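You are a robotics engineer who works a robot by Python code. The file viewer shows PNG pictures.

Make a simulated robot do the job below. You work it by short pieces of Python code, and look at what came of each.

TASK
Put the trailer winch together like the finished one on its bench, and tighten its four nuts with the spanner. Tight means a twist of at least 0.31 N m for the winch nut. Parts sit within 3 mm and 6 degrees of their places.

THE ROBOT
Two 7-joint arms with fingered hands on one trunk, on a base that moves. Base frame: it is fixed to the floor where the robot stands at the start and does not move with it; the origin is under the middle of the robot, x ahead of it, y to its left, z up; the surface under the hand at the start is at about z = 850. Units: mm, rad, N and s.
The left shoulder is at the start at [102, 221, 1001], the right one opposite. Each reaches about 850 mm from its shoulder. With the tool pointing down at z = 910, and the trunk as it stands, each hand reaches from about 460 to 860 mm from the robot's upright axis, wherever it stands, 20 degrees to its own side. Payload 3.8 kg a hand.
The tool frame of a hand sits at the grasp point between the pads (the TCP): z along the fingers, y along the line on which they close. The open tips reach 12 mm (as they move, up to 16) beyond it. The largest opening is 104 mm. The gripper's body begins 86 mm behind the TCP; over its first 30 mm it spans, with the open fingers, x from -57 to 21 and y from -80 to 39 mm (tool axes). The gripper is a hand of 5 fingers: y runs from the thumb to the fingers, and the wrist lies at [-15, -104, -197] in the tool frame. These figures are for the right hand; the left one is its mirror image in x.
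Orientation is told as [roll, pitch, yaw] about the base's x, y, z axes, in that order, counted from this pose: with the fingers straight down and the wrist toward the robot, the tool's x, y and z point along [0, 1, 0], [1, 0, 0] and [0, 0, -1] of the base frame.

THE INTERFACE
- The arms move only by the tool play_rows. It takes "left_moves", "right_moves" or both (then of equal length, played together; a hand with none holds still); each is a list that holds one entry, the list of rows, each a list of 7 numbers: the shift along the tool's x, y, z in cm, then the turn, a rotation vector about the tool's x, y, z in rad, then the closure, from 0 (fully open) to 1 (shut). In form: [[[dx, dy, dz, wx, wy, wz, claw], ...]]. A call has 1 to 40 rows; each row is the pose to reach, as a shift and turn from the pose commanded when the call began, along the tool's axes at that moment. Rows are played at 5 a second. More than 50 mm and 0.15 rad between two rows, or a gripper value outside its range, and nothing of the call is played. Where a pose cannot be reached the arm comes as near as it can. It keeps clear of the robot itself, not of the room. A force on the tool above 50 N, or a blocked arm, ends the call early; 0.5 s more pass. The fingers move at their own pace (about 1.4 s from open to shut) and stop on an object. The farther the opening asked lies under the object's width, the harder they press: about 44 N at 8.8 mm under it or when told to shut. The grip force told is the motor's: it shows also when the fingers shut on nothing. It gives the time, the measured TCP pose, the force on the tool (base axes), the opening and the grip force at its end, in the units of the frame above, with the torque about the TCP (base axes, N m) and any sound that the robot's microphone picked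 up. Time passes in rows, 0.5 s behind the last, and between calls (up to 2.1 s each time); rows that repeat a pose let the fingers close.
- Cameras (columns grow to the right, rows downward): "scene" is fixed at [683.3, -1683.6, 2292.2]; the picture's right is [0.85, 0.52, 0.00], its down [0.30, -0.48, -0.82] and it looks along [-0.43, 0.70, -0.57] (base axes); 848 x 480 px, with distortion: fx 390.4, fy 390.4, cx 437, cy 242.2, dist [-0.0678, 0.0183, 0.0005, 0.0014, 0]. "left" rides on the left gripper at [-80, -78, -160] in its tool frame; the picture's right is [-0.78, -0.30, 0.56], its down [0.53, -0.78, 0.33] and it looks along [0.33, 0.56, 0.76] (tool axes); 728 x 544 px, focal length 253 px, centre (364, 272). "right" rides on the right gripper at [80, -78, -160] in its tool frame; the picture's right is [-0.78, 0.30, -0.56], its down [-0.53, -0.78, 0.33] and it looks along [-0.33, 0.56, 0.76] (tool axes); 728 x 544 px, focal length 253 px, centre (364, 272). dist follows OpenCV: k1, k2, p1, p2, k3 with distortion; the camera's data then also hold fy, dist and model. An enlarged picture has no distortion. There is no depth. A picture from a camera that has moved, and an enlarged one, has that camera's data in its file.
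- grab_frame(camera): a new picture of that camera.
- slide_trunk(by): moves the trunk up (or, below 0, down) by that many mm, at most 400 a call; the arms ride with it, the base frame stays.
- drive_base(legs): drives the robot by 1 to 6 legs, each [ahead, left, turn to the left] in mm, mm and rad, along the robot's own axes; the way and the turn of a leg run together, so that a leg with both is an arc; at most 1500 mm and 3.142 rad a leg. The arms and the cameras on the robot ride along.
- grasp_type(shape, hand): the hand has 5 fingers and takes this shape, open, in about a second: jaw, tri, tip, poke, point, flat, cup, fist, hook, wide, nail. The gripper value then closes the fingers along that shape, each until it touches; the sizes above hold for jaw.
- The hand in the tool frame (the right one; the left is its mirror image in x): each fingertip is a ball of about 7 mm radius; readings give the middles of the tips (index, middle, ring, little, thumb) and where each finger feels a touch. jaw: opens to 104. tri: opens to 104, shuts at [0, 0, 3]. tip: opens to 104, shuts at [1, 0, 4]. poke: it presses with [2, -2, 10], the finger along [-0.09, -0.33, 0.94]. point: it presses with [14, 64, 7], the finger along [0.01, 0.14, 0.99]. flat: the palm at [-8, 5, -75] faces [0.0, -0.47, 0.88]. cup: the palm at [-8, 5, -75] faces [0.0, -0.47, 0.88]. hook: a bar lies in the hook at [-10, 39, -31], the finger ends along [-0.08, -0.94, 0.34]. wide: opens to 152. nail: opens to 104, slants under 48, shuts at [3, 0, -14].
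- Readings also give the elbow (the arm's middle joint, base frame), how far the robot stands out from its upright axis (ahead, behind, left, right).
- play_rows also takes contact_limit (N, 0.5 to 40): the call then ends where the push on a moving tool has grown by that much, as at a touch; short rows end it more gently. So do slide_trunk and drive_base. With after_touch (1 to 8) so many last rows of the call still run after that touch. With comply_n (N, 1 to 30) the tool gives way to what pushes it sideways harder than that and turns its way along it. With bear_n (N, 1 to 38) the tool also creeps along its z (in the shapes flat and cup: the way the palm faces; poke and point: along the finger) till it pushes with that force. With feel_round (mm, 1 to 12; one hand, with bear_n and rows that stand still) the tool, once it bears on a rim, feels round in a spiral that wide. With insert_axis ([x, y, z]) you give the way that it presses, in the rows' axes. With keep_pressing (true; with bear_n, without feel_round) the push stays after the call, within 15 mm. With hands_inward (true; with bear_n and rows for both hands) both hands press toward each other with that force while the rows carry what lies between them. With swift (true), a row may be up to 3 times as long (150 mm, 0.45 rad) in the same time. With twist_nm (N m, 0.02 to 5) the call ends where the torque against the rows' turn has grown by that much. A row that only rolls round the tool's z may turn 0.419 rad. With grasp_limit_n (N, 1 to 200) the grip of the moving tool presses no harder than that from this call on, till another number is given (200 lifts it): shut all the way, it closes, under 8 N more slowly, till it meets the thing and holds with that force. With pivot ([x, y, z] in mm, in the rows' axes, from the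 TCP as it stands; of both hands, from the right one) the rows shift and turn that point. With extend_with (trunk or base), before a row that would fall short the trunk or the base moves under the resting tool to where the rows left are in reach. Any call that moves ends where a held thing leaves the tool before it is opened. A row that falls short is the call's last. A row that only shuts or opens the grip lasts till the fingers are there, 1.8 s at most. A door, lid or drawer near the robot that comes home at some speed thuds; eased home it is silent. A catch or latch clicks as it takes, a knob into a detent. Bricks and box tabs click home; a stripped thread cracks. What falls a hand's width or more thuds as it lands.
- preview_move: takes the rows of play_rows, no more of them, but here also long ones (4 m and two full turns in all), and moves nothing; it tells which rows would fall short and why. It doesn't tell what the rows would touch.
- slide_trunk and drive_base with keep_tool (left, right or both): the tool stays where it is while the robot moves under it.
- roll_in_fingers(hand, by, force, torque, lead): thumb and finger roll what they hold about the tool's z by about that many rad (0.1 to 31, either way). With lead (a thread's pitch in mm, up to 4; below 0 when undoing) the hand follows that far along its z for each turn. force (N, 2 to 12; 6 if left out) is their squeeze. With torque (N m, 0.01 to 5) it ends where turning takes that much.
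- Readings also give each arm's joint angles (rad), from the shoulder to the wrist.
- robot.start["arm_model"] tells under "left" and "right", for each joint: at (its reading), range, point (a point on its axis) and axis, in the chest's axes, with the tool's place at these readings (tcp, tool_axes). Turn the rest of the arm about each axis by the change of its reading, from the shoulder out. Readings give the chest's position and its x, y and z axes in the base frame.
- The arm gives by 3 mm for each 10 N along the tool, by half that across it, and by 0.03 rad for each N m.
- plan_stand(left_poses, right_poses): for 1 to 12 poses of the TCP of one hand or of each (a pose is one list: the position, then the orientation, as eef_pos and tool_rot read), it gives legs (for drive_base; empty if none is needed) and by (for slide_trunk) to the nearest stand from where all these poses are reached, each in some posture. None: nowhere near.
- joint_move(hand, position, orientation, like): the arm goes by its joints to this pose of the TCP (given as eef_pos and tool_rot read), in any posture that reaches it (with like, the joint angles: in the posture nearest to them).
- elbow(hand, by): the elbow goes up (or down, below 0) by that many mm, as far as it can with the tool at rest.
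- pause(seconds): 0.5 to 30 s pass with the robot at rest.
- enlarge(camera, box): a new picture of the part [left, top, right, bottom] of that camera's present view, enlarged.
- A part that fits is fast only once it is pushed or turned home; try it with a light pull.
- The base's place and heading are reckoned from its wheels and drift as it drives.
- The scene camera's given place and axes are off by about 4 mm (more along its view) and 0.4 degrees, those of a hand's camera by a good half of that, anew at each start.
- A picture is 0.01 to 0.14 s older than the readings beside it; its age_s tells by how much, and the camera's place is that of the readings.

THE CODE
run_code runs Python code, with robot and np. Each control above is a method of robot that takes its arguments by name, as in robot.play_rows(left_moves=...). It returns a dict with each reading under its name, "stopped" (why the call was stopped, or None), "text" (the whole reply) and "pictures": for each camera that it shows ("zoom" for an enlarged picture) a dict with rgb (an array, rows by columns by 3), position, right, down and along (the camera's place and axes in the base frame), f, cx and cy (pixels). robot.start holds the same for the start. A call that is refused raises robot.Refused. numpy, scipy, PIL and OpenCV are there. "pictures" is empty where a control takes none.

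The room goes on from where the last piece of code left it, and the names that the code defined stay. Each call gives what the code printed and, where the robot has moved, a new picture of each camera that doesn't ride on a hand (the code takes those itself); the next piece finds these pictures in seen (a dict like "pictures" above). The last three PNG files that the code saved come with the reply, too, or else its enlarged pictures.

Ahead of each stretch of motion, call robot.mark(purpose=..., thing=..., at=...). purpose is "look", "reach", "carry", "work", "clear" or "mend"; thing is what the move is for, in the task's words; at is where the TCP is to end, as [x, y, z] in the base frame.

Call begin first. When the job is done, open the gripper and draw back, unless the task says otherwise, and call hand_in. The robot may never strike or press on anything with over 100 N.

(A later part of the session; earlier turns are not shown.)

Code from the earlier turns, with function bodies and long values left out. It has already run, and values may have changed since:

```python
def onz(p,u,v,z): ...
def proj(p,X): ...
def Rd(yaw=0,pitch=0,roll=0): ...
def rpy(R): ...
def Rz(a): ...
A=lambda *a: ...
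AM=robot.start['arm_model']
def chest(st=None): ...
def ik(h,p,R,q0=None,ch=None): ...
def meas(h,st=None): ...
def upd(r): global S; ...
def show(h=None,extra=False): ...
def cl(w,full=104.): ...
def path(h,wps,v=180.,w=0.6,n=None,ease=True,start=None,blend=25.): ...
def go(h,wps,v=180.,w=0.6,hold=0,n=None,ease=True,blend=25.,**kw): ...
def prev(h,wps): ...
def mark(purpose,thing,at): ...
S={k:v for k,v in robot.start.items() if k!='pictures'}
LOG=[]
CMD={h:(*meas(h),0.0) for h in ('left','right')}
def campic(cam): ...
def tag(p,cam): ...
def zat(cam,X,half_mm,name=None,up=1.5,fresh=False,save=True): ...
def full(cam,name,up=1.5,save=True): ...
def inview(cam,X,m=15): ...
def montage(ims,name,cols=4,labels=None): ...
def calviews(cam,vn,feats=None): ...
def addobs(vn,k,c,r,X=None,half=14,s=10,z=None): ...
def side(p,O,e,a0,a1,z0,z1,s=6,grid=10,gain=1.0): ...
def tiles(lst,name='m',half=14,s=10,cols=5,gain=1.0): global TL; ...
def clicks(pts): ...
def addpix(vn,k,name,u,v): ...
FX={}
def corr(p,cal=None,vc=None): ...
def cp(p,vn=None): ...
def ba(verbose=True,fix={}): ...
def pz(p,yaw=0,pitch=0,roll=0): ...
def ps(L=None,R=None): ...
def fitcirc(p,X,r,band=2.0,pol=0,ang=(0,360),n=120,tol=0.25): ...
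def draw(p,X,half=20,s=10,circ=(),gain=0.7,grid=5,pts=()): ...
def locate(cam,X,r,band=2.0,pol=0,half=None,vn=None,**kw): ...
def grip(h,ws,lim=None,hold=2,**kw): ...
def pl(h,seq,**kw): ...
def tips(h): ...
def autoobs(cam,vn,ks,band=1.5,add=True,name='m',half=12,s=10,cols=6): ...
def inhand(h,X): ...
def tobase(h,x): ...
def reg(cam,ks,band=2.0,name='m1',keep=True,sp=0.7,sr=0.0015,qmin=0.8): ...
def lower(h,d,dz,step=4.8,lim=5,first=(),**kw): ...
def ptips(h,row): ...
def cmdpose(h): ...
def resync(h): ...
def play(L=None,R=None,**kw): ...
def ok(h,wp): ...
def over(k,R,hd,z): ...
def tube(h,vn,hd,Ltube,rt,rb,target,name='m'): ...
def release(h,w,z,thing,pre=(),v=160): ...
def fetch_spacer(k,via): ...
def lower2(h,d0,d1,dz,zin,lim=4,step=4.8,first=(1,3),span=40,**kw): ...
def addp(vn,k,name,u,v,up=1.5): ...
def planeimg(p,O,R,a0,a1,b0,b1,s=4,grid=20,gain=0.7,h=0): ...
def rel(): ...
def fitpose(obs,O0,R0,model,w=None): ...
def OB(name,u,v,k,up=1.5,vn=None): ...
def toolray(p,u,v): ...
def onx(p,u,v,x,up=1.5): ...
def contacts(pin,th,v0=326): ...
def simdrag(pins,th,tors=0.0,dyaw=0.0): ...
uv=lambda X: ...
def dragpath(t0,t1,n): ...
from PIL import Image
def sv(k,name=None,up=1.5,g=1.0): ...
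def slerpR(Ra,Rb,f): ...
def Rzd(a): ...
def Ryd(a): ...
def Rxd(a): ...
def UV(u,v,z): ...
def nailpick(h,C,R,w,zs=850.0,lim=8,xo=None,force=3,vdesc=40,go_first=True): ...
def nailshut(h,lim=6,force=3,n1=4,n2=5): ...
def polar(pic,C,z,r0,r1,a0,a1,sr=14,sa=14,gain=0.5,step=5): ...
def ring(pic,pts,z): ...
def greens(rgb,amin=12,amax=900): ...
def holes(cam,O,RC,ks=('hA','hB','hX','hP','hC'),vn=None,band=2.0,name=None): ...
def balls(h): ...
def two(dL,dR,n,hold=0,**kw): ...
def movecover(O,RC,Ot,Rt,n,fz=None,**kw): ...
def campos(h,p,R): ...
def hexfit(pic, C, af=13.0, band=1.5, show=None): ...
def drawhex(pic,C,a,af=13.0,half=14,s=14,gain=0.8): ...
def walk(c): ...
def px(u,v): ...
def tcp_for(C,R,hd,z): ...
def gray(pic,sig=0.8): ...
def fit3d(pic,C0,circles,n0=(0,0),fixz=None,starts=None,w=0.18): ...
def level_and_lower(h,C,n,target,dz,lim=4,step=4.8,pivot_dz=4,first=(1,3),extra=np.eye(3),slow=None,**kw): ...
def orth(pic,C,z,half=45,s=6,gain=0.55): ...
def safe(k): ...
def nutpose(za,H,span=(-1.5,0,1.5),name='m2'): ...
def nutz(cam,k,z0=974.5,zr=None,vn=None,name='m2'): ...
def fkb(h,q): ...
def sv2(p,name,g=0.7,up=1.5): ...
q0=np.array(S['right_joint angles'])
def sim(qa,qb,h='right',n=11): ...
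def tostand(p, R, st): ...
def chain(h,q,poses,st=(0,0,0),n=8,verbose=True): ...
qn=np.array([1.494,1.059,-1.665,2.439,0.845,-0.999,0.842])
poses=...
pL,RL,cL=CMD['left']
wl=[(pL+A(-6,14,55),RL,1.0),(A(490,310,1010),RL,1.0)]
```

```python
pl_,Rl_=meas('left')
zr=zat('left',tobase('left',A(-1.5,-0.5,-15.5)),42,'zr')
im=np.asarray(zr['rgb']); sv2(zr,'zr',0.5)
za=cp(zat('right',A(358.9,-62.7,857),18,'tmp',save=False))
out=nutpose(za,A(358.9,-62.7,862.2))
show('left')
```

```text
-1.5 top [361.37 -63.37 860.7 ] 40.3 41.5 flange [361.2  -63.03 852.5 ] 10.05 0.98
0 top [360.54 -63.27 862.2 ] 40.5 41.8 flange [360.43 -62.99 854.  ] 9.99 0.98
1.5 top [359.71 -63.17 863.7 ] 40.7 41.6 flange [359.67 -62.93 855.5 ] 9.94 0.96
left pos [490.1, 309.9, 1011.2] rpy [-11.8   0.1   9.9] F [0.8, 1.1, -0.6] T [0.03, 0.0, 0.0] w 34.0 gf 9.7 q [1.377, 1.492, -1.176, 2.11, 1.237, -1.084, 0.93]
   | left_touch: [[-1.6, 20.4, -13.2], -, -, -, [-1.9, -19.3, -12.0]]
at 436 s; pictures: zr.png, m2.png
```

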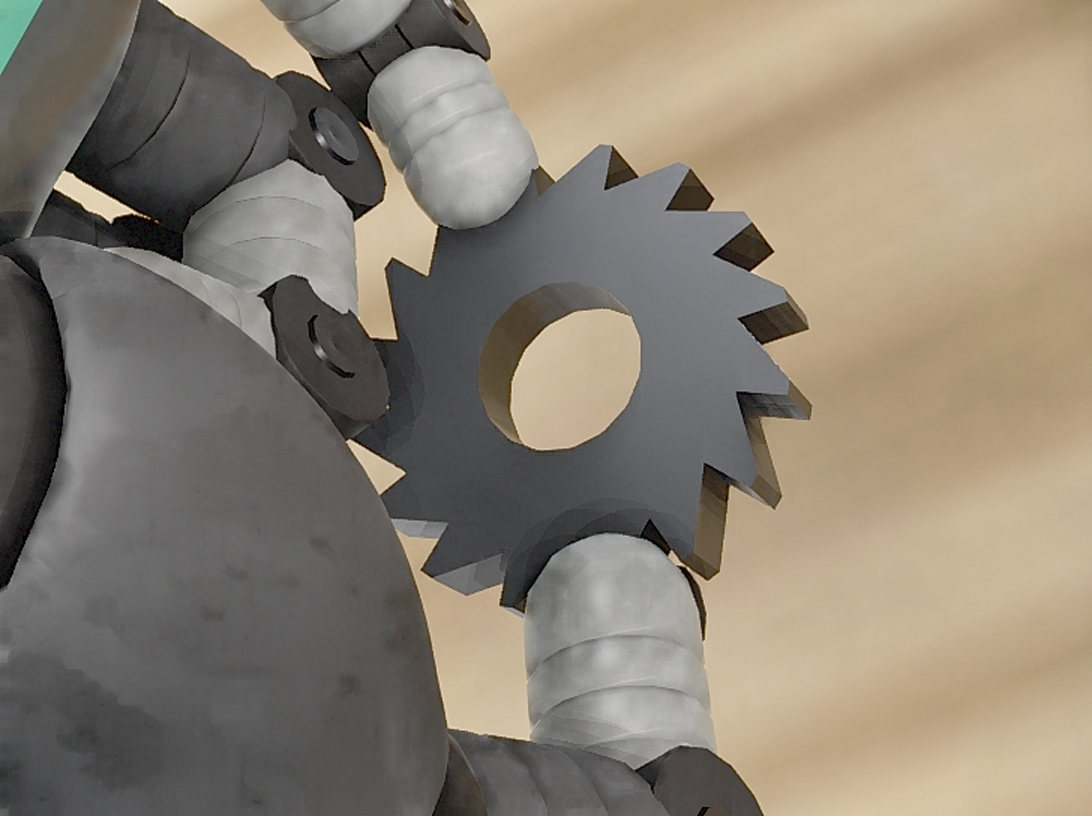

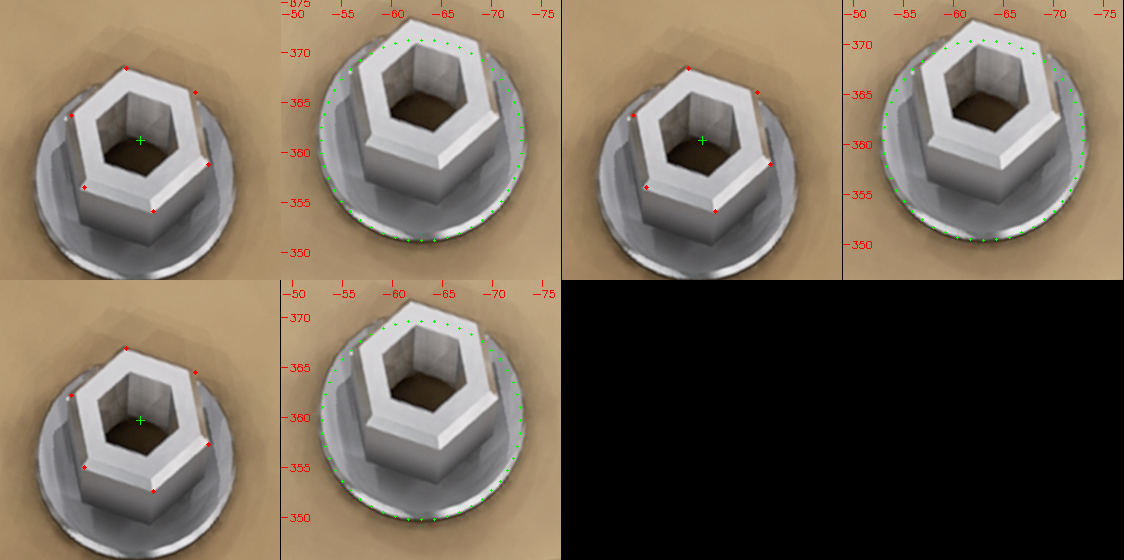

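```python
print([ (i,type(x)) for i,x in enumerate(LOG[-3:])])
try:
    for x in LOG[-25:]:
        print(x.get('time'),x.get('left_gripper_width'),x.get('left_eef_pos'),x.get('left_touch'))
except Exception as e: print(e, LOG[-1])
C0=tobase('left',A(-1.5,-0.5,-14.5))
C,n,im=fit3d(zr,C0,[(8.3,0),(8.3,-8)])
print(inhand('left',C).round(2),n.round(3)); Image.fromarray(im).save('m1.png')
```

```text
[(0, <class 'dict'>), (1, <class 'dict'>), (2, <class 'dict'>)]
299.9 63.1 [584.9, 118.6, 1025.6] [[-2.3, 38.9, 0.3], None, None, None, [-3.8, -40.3, -1.1]]
303.4 63.0 [580.7, 117.9, 982.1] [[-2.4, 39.9, 0.0], None, None, None, [-2.6, -40.9, -0.7]]
306.6 63.0 [580.5, 119.7, 955.6] [[-3.1, 40.5, 0.1], None, None, None, [-3.2, -40.1, -0.9]]
308.6 63.7 [572.8, 152.4, 978.8] None
312.3 41.8 [426.3, 50.8, 887.1] None
315.8 40.4 [450.3, 78.3, 855.4] [[2.1, 51.8, -23.4], None, None, None, None]
319.4 42.0 [450.5, 80.9, 846.4] None
320.7 35.3 [452.6, 79.0, 845.0] None
322.6 23.7 [451.9, 78.5, 844.8] [[-2.5, 13.6, -13.0], None, None, None, [-2.7, -15.9, -11.0]]
323.8 23.6 [452.2, 78.9, 864.6] [[-2.6, 13.9, -13.2], None, None, None, [-2.9, -16.0, -9.9]]
326.6 23.4 [610.3, -31.5, 1012.0] [[-1.9, 13.2, -13.1], None, None, None, [-2.2, -15.5, -8.3]]
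330.2 23.6 [608.4, -30.3, 956.1] [[0.0, 16.1, -11.2], None, None, None, [-0.6, -15.1, -7.9]]
332.5 36.7 [609.5, -31.1, 964.8] None
336.0 15.2 [610.4, -28.9, 960.7] [None, None, None, None, [1.3, -11.7, -6.9]]
341.0 49.2 [551.0, 166.5, 856.0] None
343.9 49.2 [551.1, 166.5, 856.0] None
345.1 49.2 [551.2, 166.2, 856.0] None
404.4 49.2 [551.0, 166.6, 856.0] None
423.6 49.2 [551.0, 166.4, 856.0] None
425.4 47.9 [552.6, 169.0, 844.6] None
426.2 47.3 [552.4, 168.7, 844.1] [None, None, None, None, [2.4, -25.8, -6.2]]
428.2 34.7 [551.7, 165.7, 843.3] [[-1.8, 19.7, -13.2], None, None, None, [-0.6, -21.4, -11.9]]
429.5 34.8 [552.4, 167.2, 866.6] [[-1.8, 20.4, -14.1], None, None, None, [-2.1, -20.1, -12.3]]
432.0 34.0 [489.9, 309.6, 1010.8] [[-1.7, 19.9, -13.1], None, None, None, [-1.4, -19.6, -12.0]]
436.4 34.0 [490.1, 309.9, 1011.2] [[-1.6, 20.4, -13.2], None, None, None, [-1.9, -19.3, -12.0]]
  fit 9.07 [ 488.1   308.31 1026.05] tilt [-1.7 -2. ]
  fit 7.82 [ 491.49  311.27 1018.2 ] tilt [-22.2 -17.8]
  fit 7.52 [ 495.38  314.02 1016.39] tilt [12.7  7.1]
[ -4.23  -2.28 -14.28] [-0.03  -0.035  0.999]
at 436 s; pictures: m1.png
```

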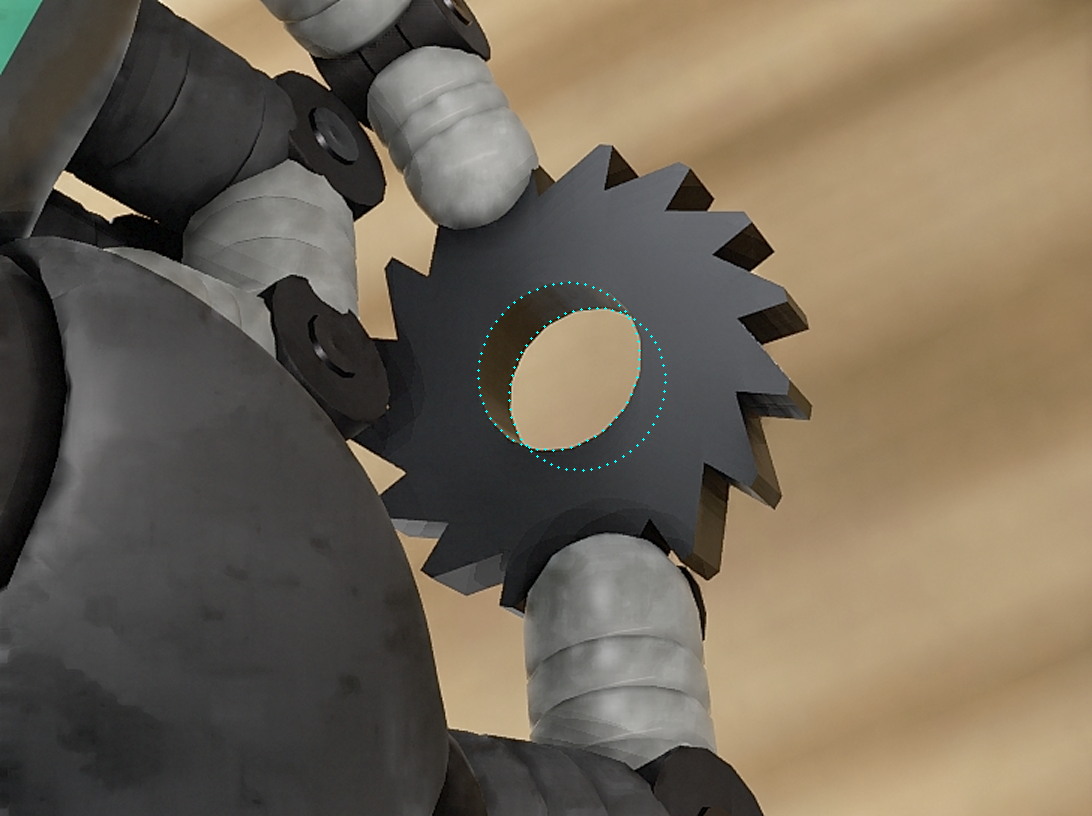

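```python
pL,RL,cL=CMD['left']; hdL=inhand('left',C)
TLs=tcp_for(FX['pin'],RL,hdL,1003.0); print(TLs)
Rn=Rd(40.5); Cn=A(360.8,-63.3,0); Tn=Cn-Rn@A(2.3,-0.3,0); Tn[2]=845.3
wl=[(A(TLs[0]-25,TLs[1]+70,1016),RL,1.0),(TLs,RL,1.0)]; wr=[(Tn+A(0,0,25),Rn,CMD['right'][2]),(Tn,Rn,CMD['right'][2])]
if ok('left',wl) and ok('right',wr):
    mark('carry','ratchet wheel',TLs)
    n=14; sl=path('left',wl,n=n); sr=path('right',wr,n=n,blend=8)
    r=play(L=sl,R=sr); show('left'); show('right')
pl_,Rl_=meas('left')
zr=zat('left',tobase('left',hdL),32,'zr')
C,n_,im=fit3d(zr,tobase('left',hdL),[(8.3,0),(8.3,-8)]); print(inhand('left',C).round(2),C.round(2),n_.round(3)); Image.fromarray(im).save('m1.png')
zn=zat('right',A(360.8,-63.3,858),30,'zn'); full('left','left')
```

```text
[ 611.975  -29.29  1003.   ]
left pos [611.8, -29.5, 1002.9] rpy [-11.8   0.1   9.8] F [-0.2, 0.0, -0.7] T [-0.03, 0.0, 0.0] w 34.0 gf 9.2 q [1.555, 0.311, -1.356, 1.438, 0.859, -1.367, 1.358]
   | left_touch: [[-2.4, 20.3, -12.8], -, -, -, [-2.6, -19.9, -12.9]]
   | left joints allow a turn about the tool's z of: [1.92, -1.222]
   | right joints allow a turn about the tool's z of: [2.094, -3.84]
right pos [362.2, -64.9, 845.9] rpy [-0.1  0.  40.6] F [0.4, 0.6, -0.6] T [0.04, -0.02, -0.01] w 25.2 gf 0.0 q [1.297, 1.021, -1.676, 2.354, 0.635, -0.941, 0.866]
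   | left_touch: [[-2.4, 20.3, -12.8], -, -, -, [-2.6, -19.9, -12.9]]
   | left joints allow a turn about the tool's z of: [1.92, -1.222]
   | right joints allow a turn about the tool's z of: [2.094, -3.84]
  fit 9.27 [ 610.65  -31.44 1019.29] tilt [-1.7 -1.7]
  fit 9.2 [ 610.18  -31.78 1020.12] tilt [-1.7 -2. ]
  fit 9.19 [ 610.26  -31.75 1020.15] tilt [-1.3 -1.3]
[ -5.03  -1.5  -15.69] [ 610.65  -31.44 1019.29] [-0.03  -0.03   0.999]
at 440 s; pictures: scene, m1.png, zn.png, left.png
```

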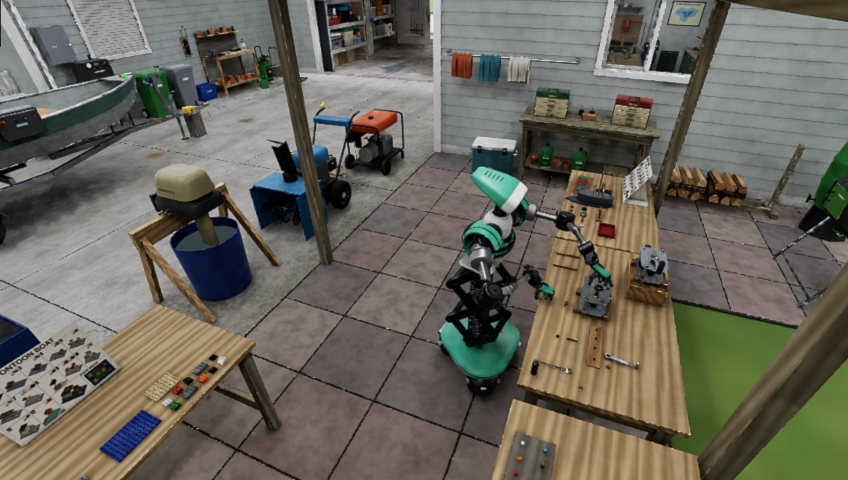

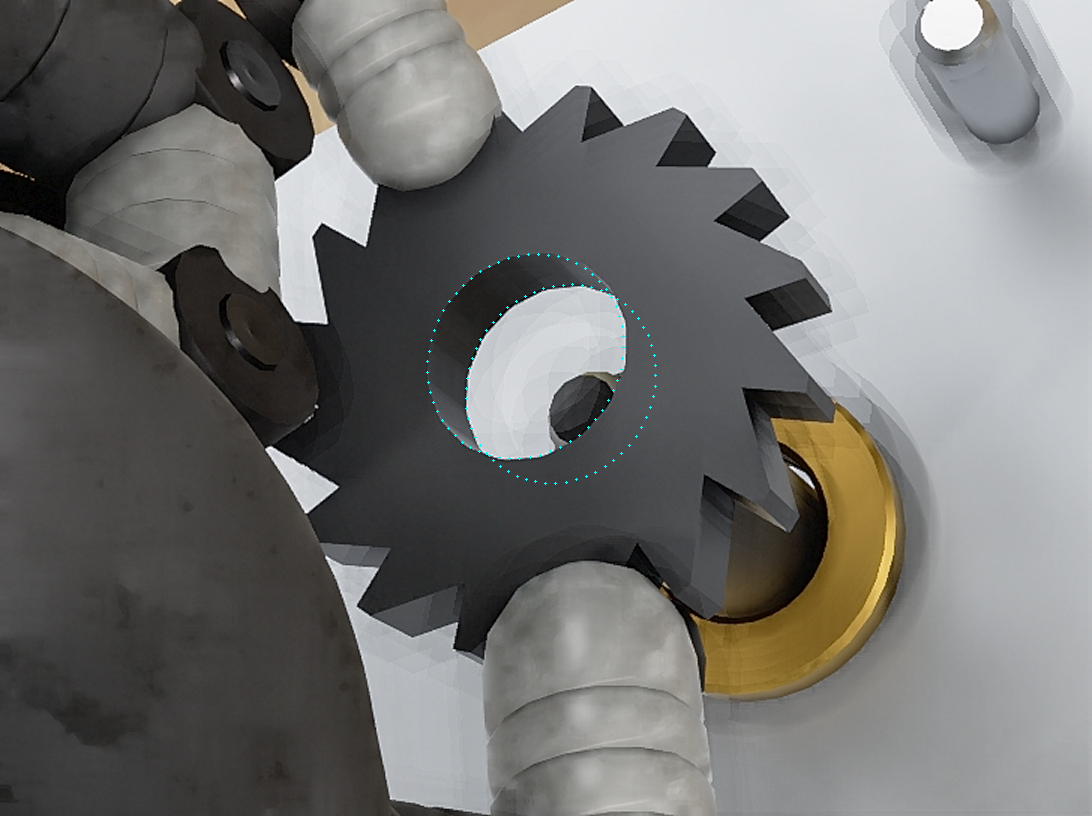

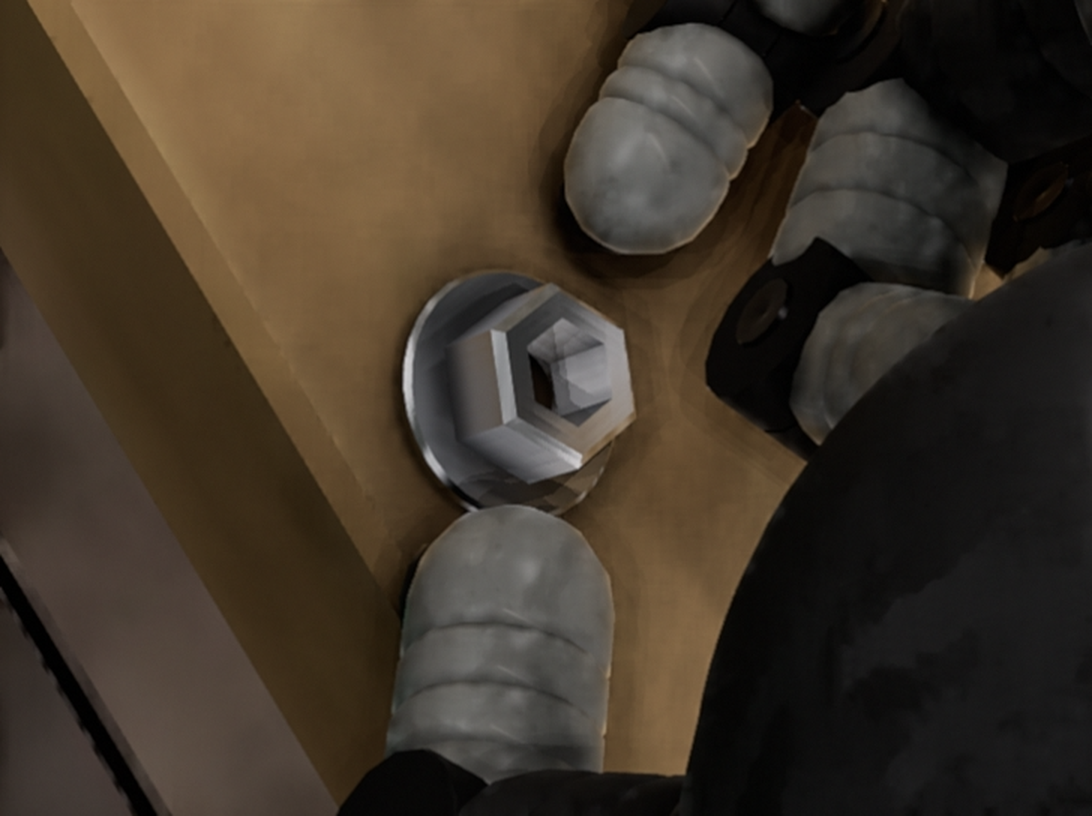

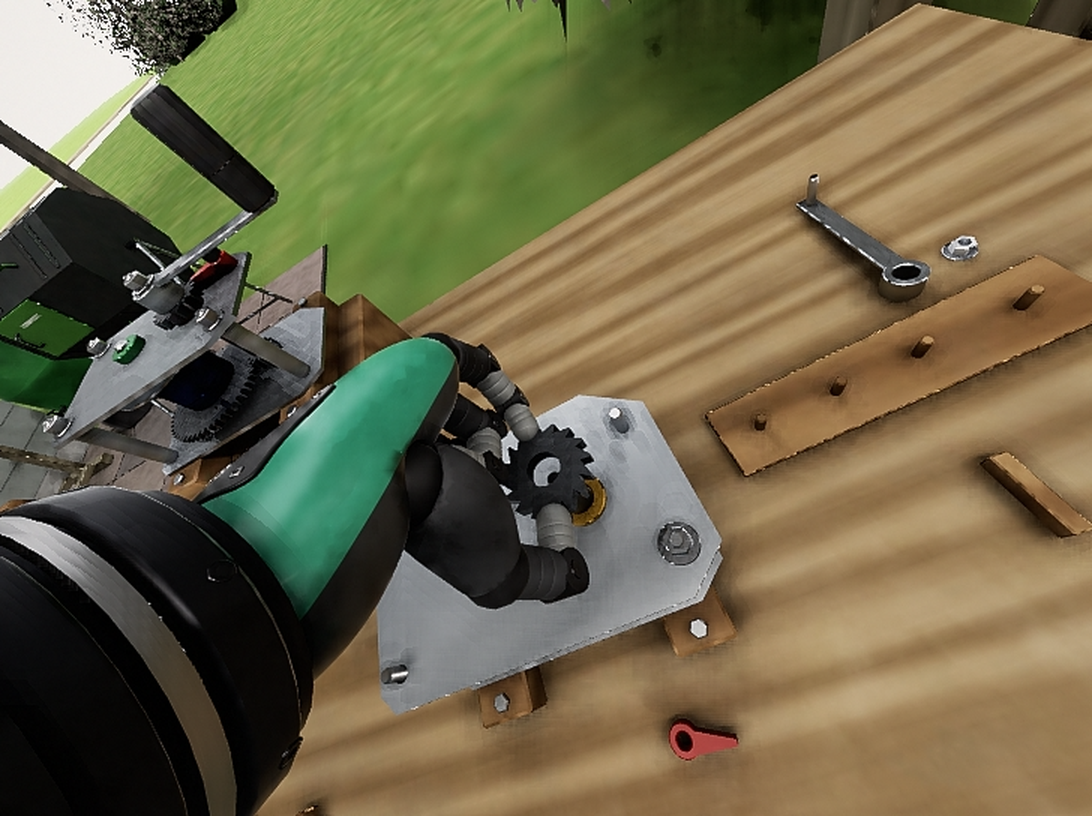

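```python
az=np.degrees(np.arctan2(*(np.array(zr['position'])-FX['pin'])[[1,0]])); print(az)
Cp,rp,qp=fitcirc(zr,FX['pin'],2.97,1.5); print('pin',Cp.round(2),rp,qp)
Cb,rb,qb=fitcirc(zr,A(FX['pin'][0],FX['pin'][1],969.5),13.2,2.0,ang=(-160,-40)); print('bush',Cb.round(2),rb,qb)
zp=zat('left',A(645.6,-64.8,986),14,'tmp',save=False); Cq,rq,qq=fitcirc(zp,A(645.6,-64.8,986),2.9,2.0); print('pawl pin',Cq.round(2),rq,qq)
zc=zat('left',FX['studC'],14,'tmp',save=False); Cc,rc,qc=fitcirc(zc,FX['studC'],2.97,1.5); print('studC',Cc.round(2),rc,qc)
for z in (1017.5,1018.5,1019.5,1020.5):
    Cz,rz,qz=fitcirc(zr,onz(zr,*proj(zr,C),z),8.3,1.0); print(z,Cz.round(2),round(rz,2),round(qz,2))
montage([draw(zr,Cp,12,12,[(Cp,rp)]),draw(zr,Cb,18,8,[(Cb,rb)]),draw(zp,Cq,12,12,[(Cq,rq)]),draw(zc,Cc,12,12,[(Cc,rc)])],'m2')
```

```text
-139.330136155256
pin [ 609.2   -31.7  1008.84] 2.7261305521703045 0.7666666666666667
bush [609.43 -31.07 969.5 ] 11.535301480035693 0.5583333333333333
pawl pin [645.03 -66.85 986.  ] 2.9687772196748923 1.0
studC [574.13 -77.55 976.49] 3.529743850939794 0.8166666666666667
1017.5 [ 611.43  -30.87 1017.5 ] 8.55 0.94
1018.5 [ 611.    -31.24 1018.5 ] 8.51 0.93
1019.5 [ 610.56  -31.6  1019.5 ] 8.45 0.94
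1020.5 [ 610.13  -31.97 1020.5 ] 8.39 0.95
at 440 s; pictures: m2.png
```

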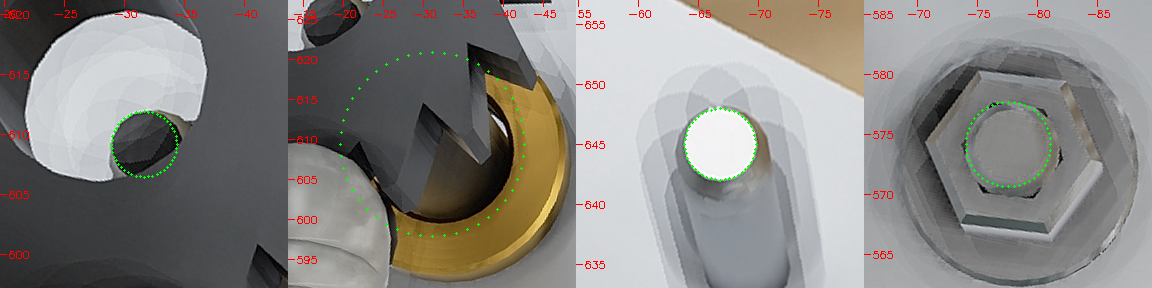

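```python
mark('carry','ratchet wheel',A(610,-30,961))
Cb_=A(610.75,-31.45,1019.2); nn=A(-0.03,-0.03,1); nn/=np.linalg.norm(nn)
r=level_and_lower('left',Cb_,nn,(609.1,-31.8),45,lim=3,step=4.0); show('left')
pl_,Rl_=meas('left')
zr=zat('left',tobase('left',hdL),36,'zr'); sv2(zr,'zr',0.6)
C,n_,im=fit3d(zr,tobase('left',A(-4.8,-1.6,-15.3)),[(8.3,0)]); print(inhand('left',C).round(2),C.round(2),n_.round(3))
```

```text
shift [-1.77 -0.47  0.  ]
went down 43.3
STOPPED: stopped in row 13 (left hand): the force on the tool changed by as much as was asked; the commanded pose now lies on the row's line, as far along as the tool got
left pos [609.0, -29.8, 960.9] rpy [-13.    2.1   9.7] F [0.5, 0.2, 1.2] T [-0.04, -0.05, -0.01] w 34.0 gf 8.8 q [1.496, 0.325, -1.386, 1.433, 0.843, -1.295, 1.384]
   | left_touch: [[-1.5, 19.8, -11.8], -, -, -, [-2.2, -19.9, -12.1]]
   | left joints allow a turn about the tool's z of: [1.92, -1.222]
   | stopped in row 13 (left hand): the force on the tool changed by as much as was asked; the commanded pose now lies on the row's line, as far along as the tool got
  fit 4.7 [609.74 -29.9  975.16] tilt [5.9 2.4]
  fit 4.7 [609.38 -29.81 976.98] tilt [ 2.6 -7.3]
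  fit 4.64 [609.95 -29.28 974.64] tilt [ 6.7 -4.6]
[ -3.43   0.2  -13.86] [609.74 -29.9  975.16] [0.103 0.041 0.994]
at 443 s; pictures: scene, zr.png
```

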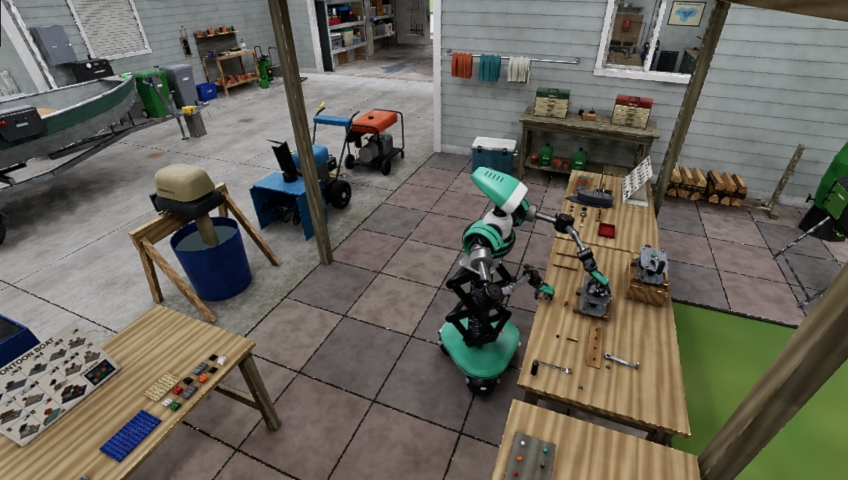

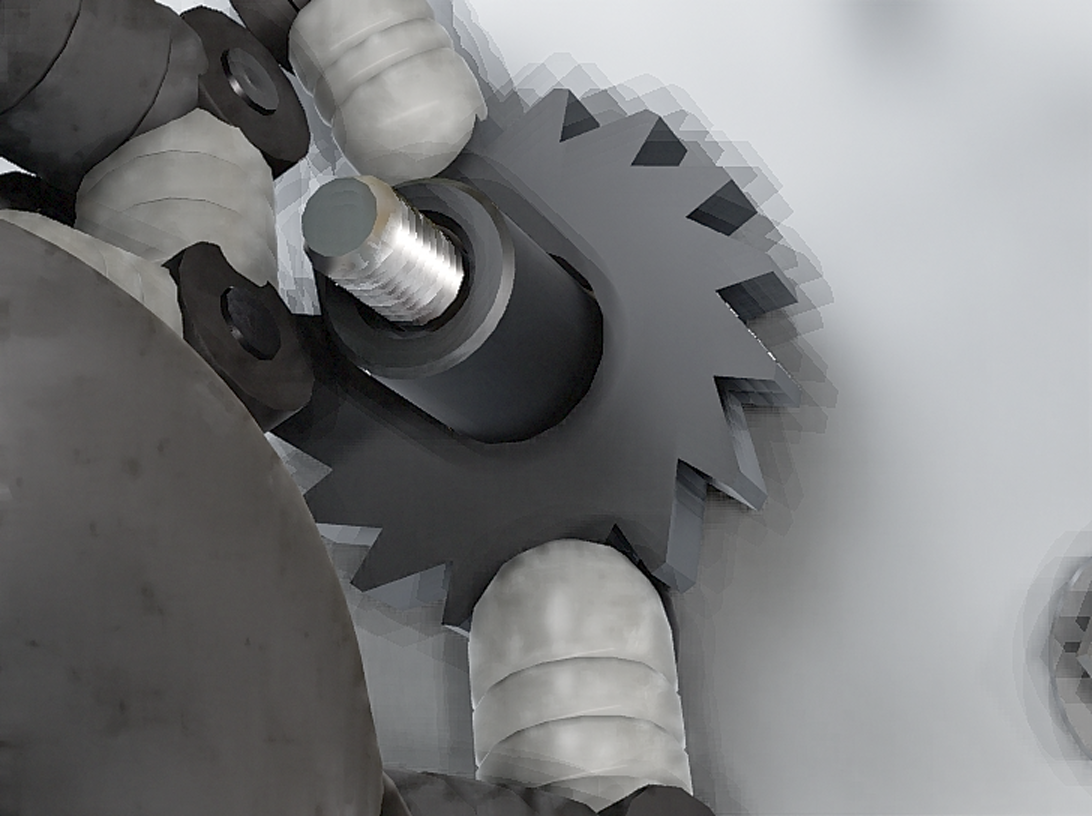

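```python
pL,RL,cL=CMD['left']; pR,RR,cR=CMD['right']
co=cl(47)
wl=[(pL+A(0,0,52),RL,co),(A(580,60,1030),Rd(10,0,-6),co),(A(500,300,1020),Rd(15),cl(28))]
if ok('left',wl):
    mark('clear','ratchet wheel',wl[-1][0])
    sl=[(pL+A(0,0,0.5),RL,co)]*3+path('left',wl,n=16,start=(pL+A(0,0,0.5),RL,co))
    sr=[(pR,RR,1.0)]*10+[(pR+A(0,0,k),RR,1.0) for k in (2,6,12,19,26,33,39,43,45)]
    r=play(L=sl,R=sr,grasp_limit_n=6); show('left'); show('right'); tips('right')
H=tobase('right',A(2.5,-0.3,-17.0))
za=cp(zat('right',H,18,'tmp',save=False)); sv2(za,'za',0.7)
out=nutpose(za,H)
for o in out: print(inhand('right',o[0]).round(2),inhand('right',o[2]).round(2))
```

```text
left pos [500.2, 299.9, 1020.6] rpy [-0.2 -0.1 15. ] F [-0.5, -0.8, -0.3] T [0.02, 0.03, 0.0] w 29.2 gf 0.0 q [1.545, 1.312, -1.278, 2.101, 1.063, -1.393, 1.056]
   | right_touch: [[4.1, 5.5, -12.2], -, -, -, [3.3, -9.4, -13.0]]
   | left joints allow a turn about the tool's z of: [3.665, -2.269]
   | right joints allow a turn about the tool's z of: [1.92, -3.84]
right pos [362.7, -64.5, 890.4] rpy [-0.1  0.  40.6] F [0.3, 0.5, -0.7] T [-0.01, 0.01, 0.02] w 10.6 gf 2.9 q [1.389, 1.052, -1.597, 2.426, 0.796, -1.018, 0.829]
   | right_touch: [[4.1, 5.5, -12.2], -, -, -, [3.3, -9.4, -13.0]]
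   | left joints allow a turn about the tool's z of: [3.665, -2.269]
   | right joints allow a turn about the tool's z of: [1.92, -3.84]
right tips [[3.0, 10.6, -13.4], [-8.4, -4.9, -53.9], [-24.5, -5.5, -60.4], [-35.8, -7.4, -66.7], [2.7, -15.1, -15.4]]
-1.5 top [359.77 -62.52 905.89] 27.7 24.3 flange [358.61 -63.54 897.69] 9.71 0.72
0 top [358.59 -62.67 907.39] 35.2 25.0 flange [357.43 -63.13 899.19] 9.47 0.72
1.5 top [358.57 -62.54 908.89] 42.0 24.1 flange [356.66 -63.41 900.69] 9.63 0.72
[  3.38  -0.93 -15.5 ] [ 3.38 -2.47 -7.3 ]
[  4.03  -1.92 -17.  ] [ 4.46 -3.11 -8.8 ]
[  4.14  -1.86 -18.5 ] [  4.74  -3.87 -10.3 ]
at 448 s; pictures: scene, za.png, m2.png
```

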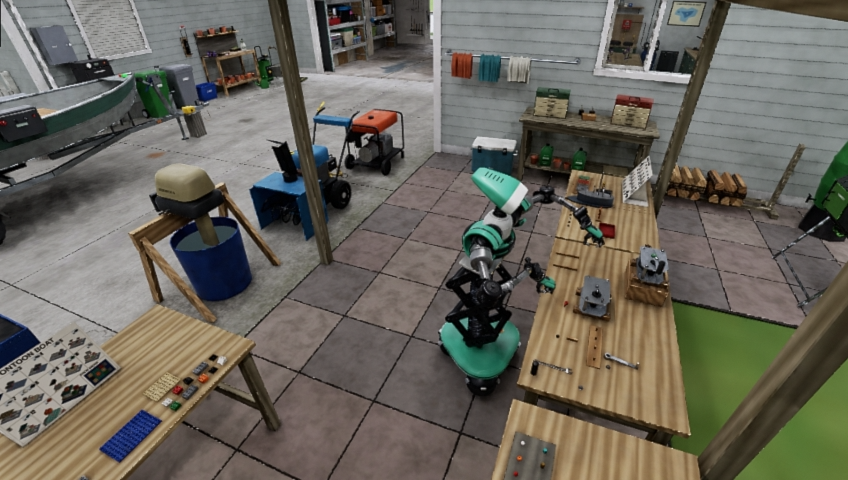

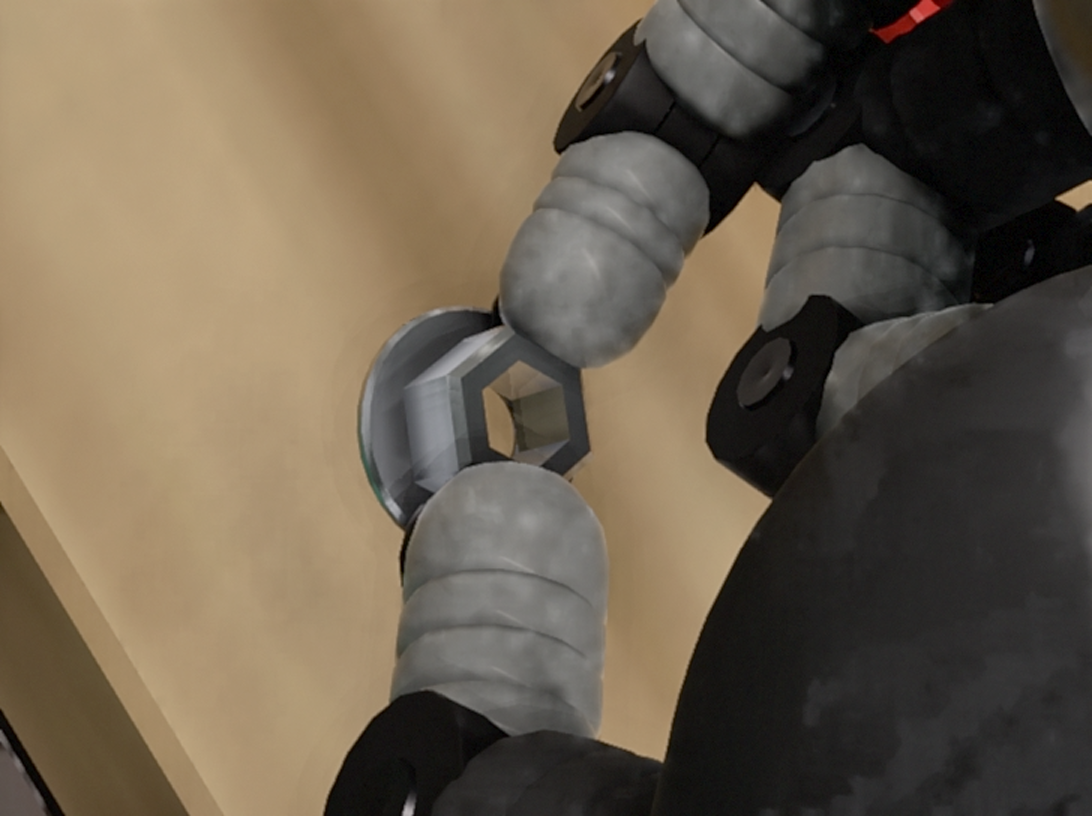

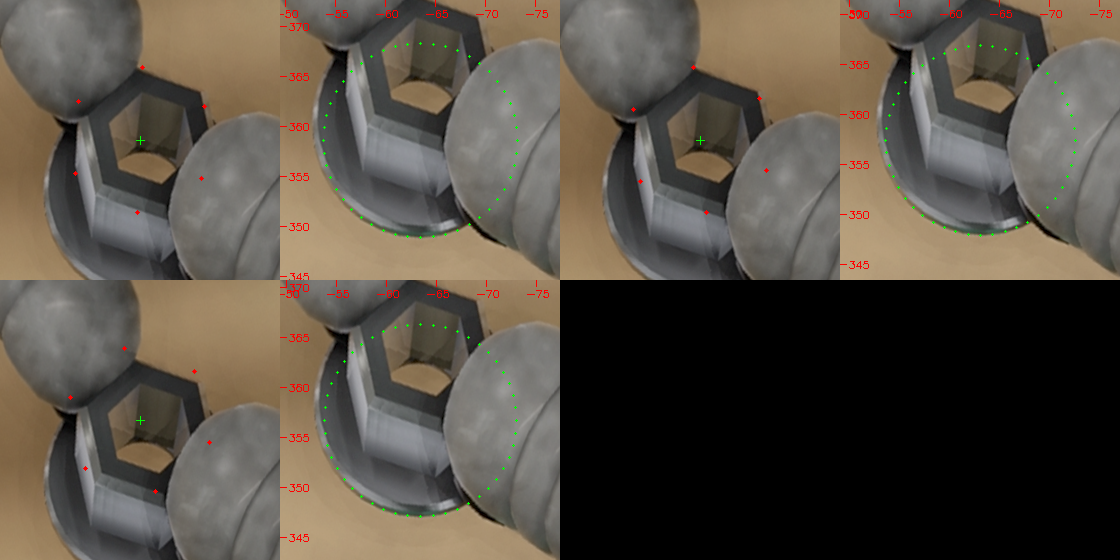

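```python
pr,Rr=meas('right')
zt=pr[2]+16.3
Ct=onz(za,*px(525.5,416),zt); print('top',Ct.round(2),inhand('right',Ct).round(2))
for pts in ([(518,361),(564,387),(567,440),(488,447),(483,390)],[(515,336),(581,370),(591,452),(470,460),(463,377)]):
    X=np.array([onz(za,*px(*q),zt) for q in pts]); d=X-Ct; print(np.linalg.norm(d,axis=1).round(2),np.degrees(np.arctan2(d[:,1],d[:,0])).round(1))
c,a,e=ring(za,[(470,309),(420,323),(386,358),(371,410),(381,470),(405,517)],zt-8.2); print(c.round(2),e)
c,a,e=ring(za,[(440,311),(395,337),(366,385),(359,430),(372,485),(400,525)],zt-9.7); print(c.round(2),e)
Cf,nf,im=fit3d(za,Ct-A(0,0,8.2),[(10,0),(10,-1.5)],fixz=True); print(Cf.round(2),nf.round(3)); Image.fromarray(im).save('m1.png')
```

```text
top [359.32 -63.66 906.7 ] [  2.81  -2.02 -16.31]
[4.5  4.82 4.31 4.68 4.38] [  70.8    9.1  -47.7 -168.7  130.8]
[6.57 7.23 6.79 6.78 6.45] [  70.5   11.3  -46.5 -169.7  130.3]
[360.42 -63.86  10.63] 0.10174356512678706
[360.39 -63.76  10.74] 0.14714197044394517
  fit 8.61 [360.57 -62.48 898.5 ] tilt [-16.   14.7]
  fit 8.57 [360.19 -62.81 898.5 ] tilt [-25.7  13.9]
  fit 8.34 [360.57 -62.7  898.5 ] tilt [-14.4   9.9]
[360.57 -62.48 898.5 ] [-0.267  0.244  0.932]
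at 448 s; pictures: m1.png
```

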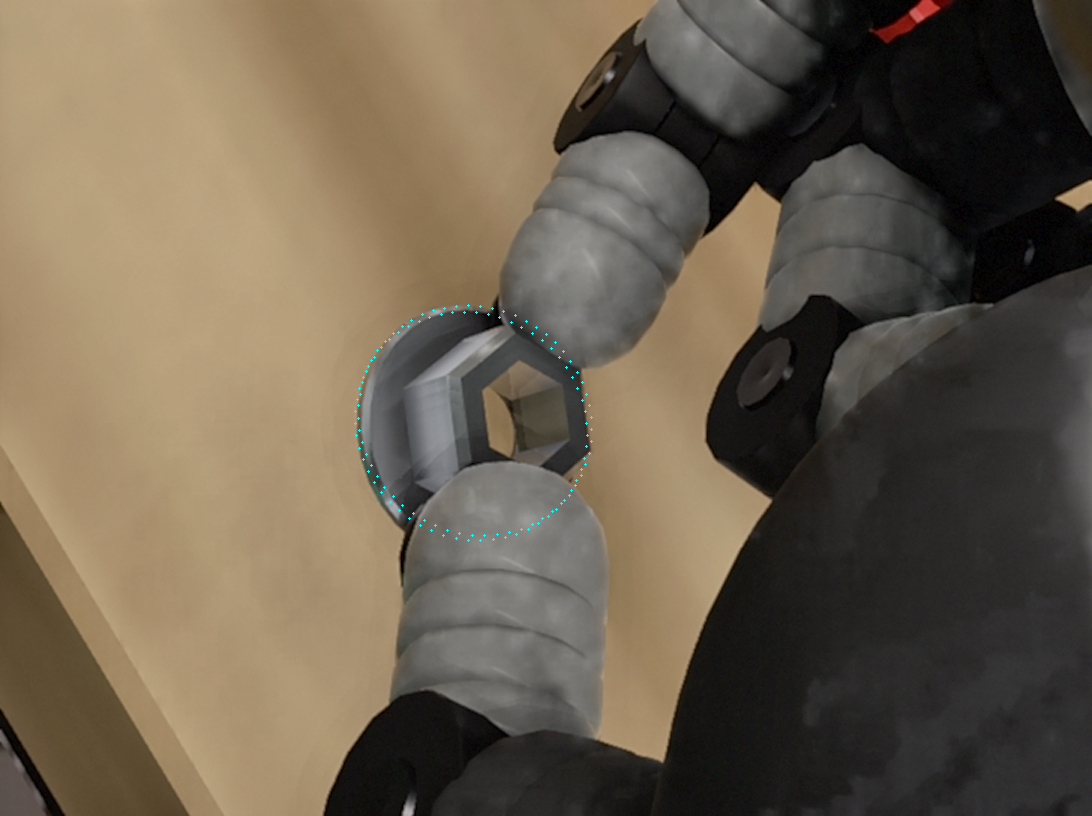

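```python
hdN=inhand('right',A(360.0,-63.7,897.0)); print(hdN)
Rn=Rd(40.5)
Tb=tcp_for(FX['studB'],Rn,hdN,976.0)
wr=[(A(430,5,985),Rn,1.0),(Tb+A(-8,-6,14),Rn,1.0),(Tb,Rn,1.0)]
if ok('right',wr):
    mark('carry','nut',Tb); go('right',wr,v=150,blend=20); show('right')
za=cp(zat('right',FX['studB']+A(0,0,6),20,'tmp',save=False)); sv2(za,'za',0.7)
full('right','right')
```

```text
[ 2.352 -1.528 -6.605]
STOPPED: stopped in row 6 (right hand): the held thing left the tool; the commanded pose is now the measured one
right pos [394.6, -31.4, 936.5] rpy [-0.1 -0.1 40.6] F [-0.2, -0.3, -0.2] T [0.0, -0.04, 0.02] w 0.2 gf 0.1 q [1.47, 0.89, -1.508, 2.307, 0.951, -1.107, 0.808]
   | right joints allow a turn about the tool's z of: [2.094, -3.665]
   | stopped in row 6 (right hand): the held thing left the tool; the commanded pose is now the measured one
at 450 s; pictures: scene, za.png, right.png
```

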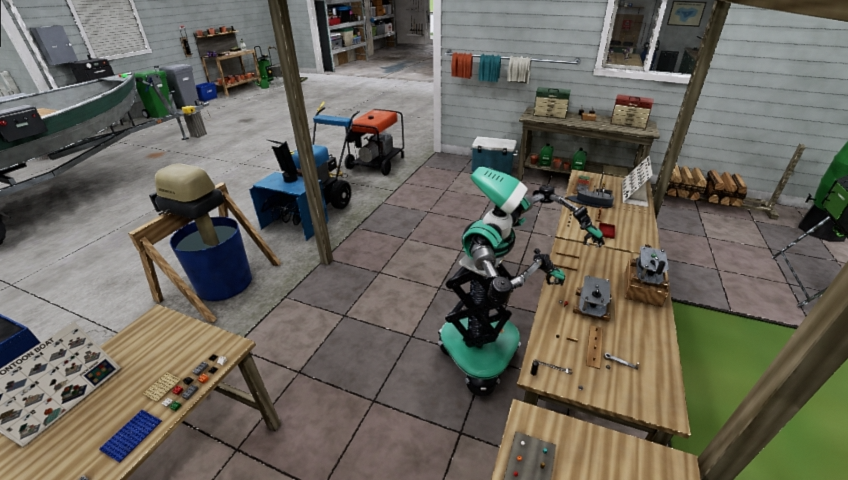

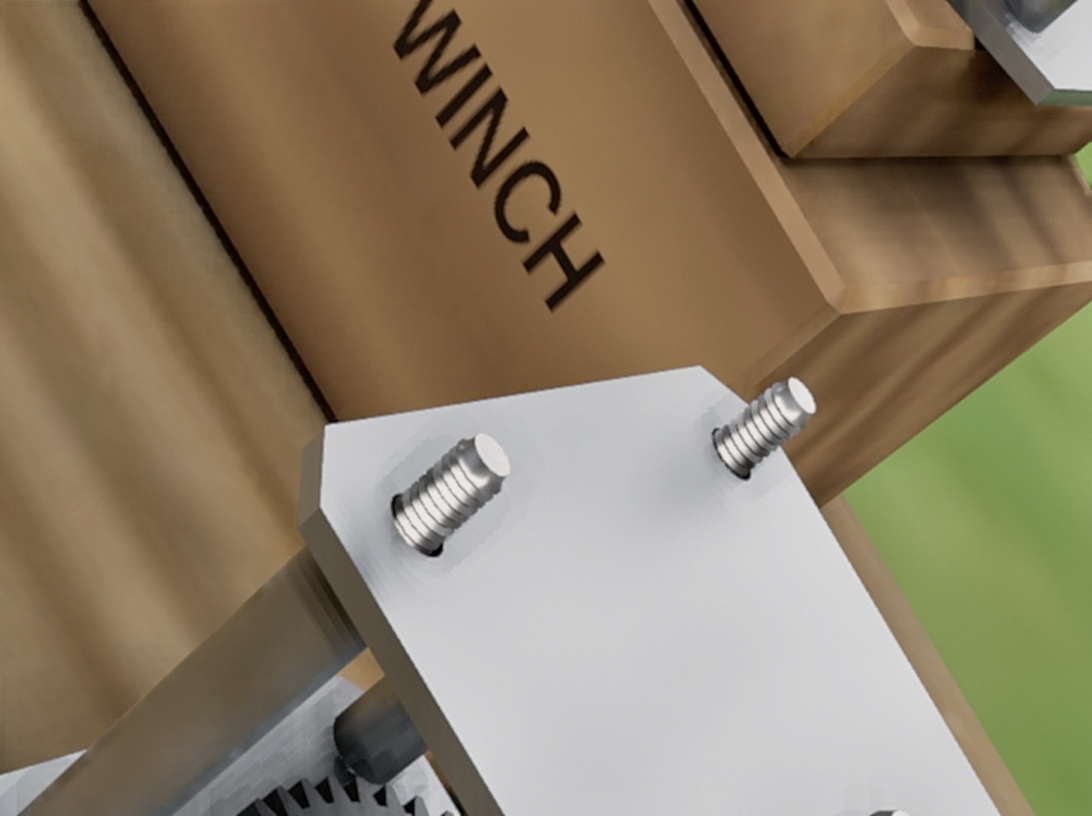

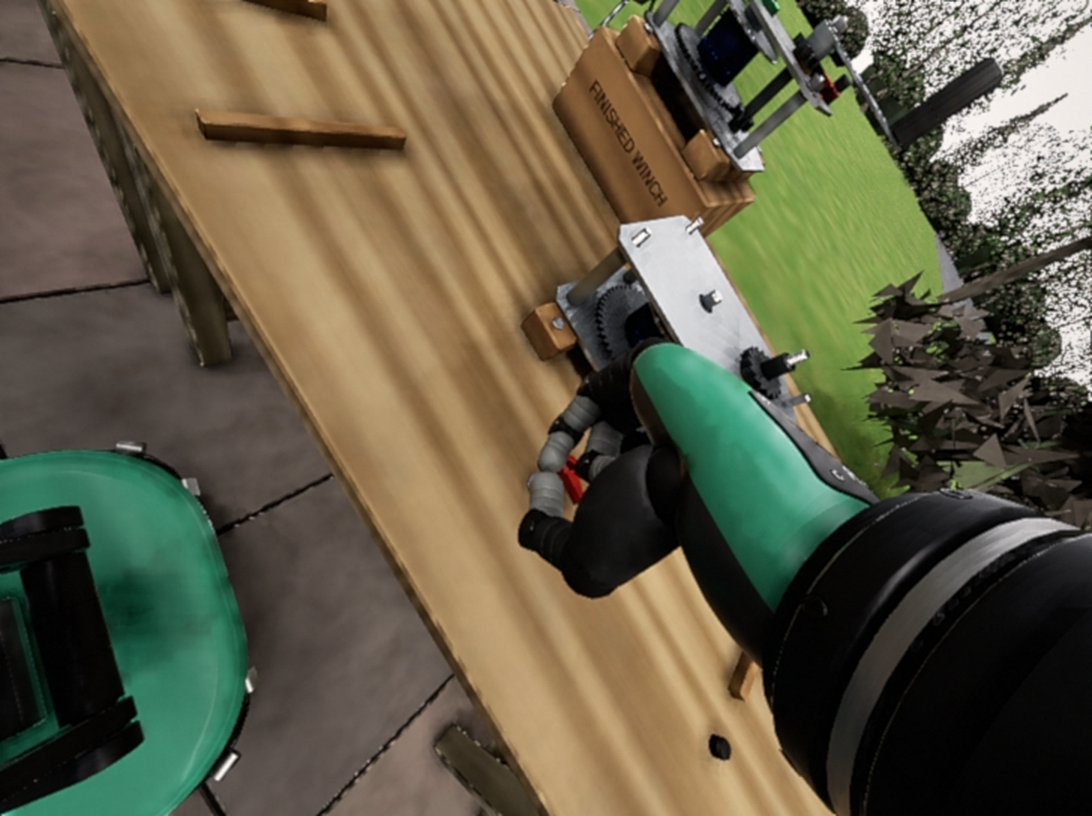

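```python
print(S['text'][-700:])
zs=zat('scene',A(440,-60,850),170,'zs'); full('left','left')
zz=zat('right',A(420,-70,850),90,'zz')
```

```text
r_width: 0.2
right_gripper_force: 0.1
right_shape: nail
right_fingertips: [[4.8, 4.7, -13.1], [-9.6, -3.6, -47.1], [-24.3, -7.2, -54.6], [-37.2, -8.6, -62.5], [2.5, -8.7, -15.7]]
right_joint angles: [1.47, 0.89, -1.508, 2.307, 0.951, -1.107, 0.808]
right_elbow: [243.5, -428.2, 1137.3]
right joints allow a turn about the tool's z of: [2.094, -3.665]
trunk travel left (down, up): [-252.0, 204.0]
robot x, y, heading: [4.2, 2.2, -0.001]
stands out: [563.0, 316.0, 565.0, 486.0]
chest position: [1.8, -0.2, 1179.9]
chest axes: [[0.9939, 0.0001, -0.11], [0.0, 1.0, 0.0009], [0.11, -0.0009, 0.9939]]
stopped in row 6 (right hand): the held thing left the tool; the commanded pose is now the measured one
at 450 s; pictures: zs.png, left.png, zz.png
```

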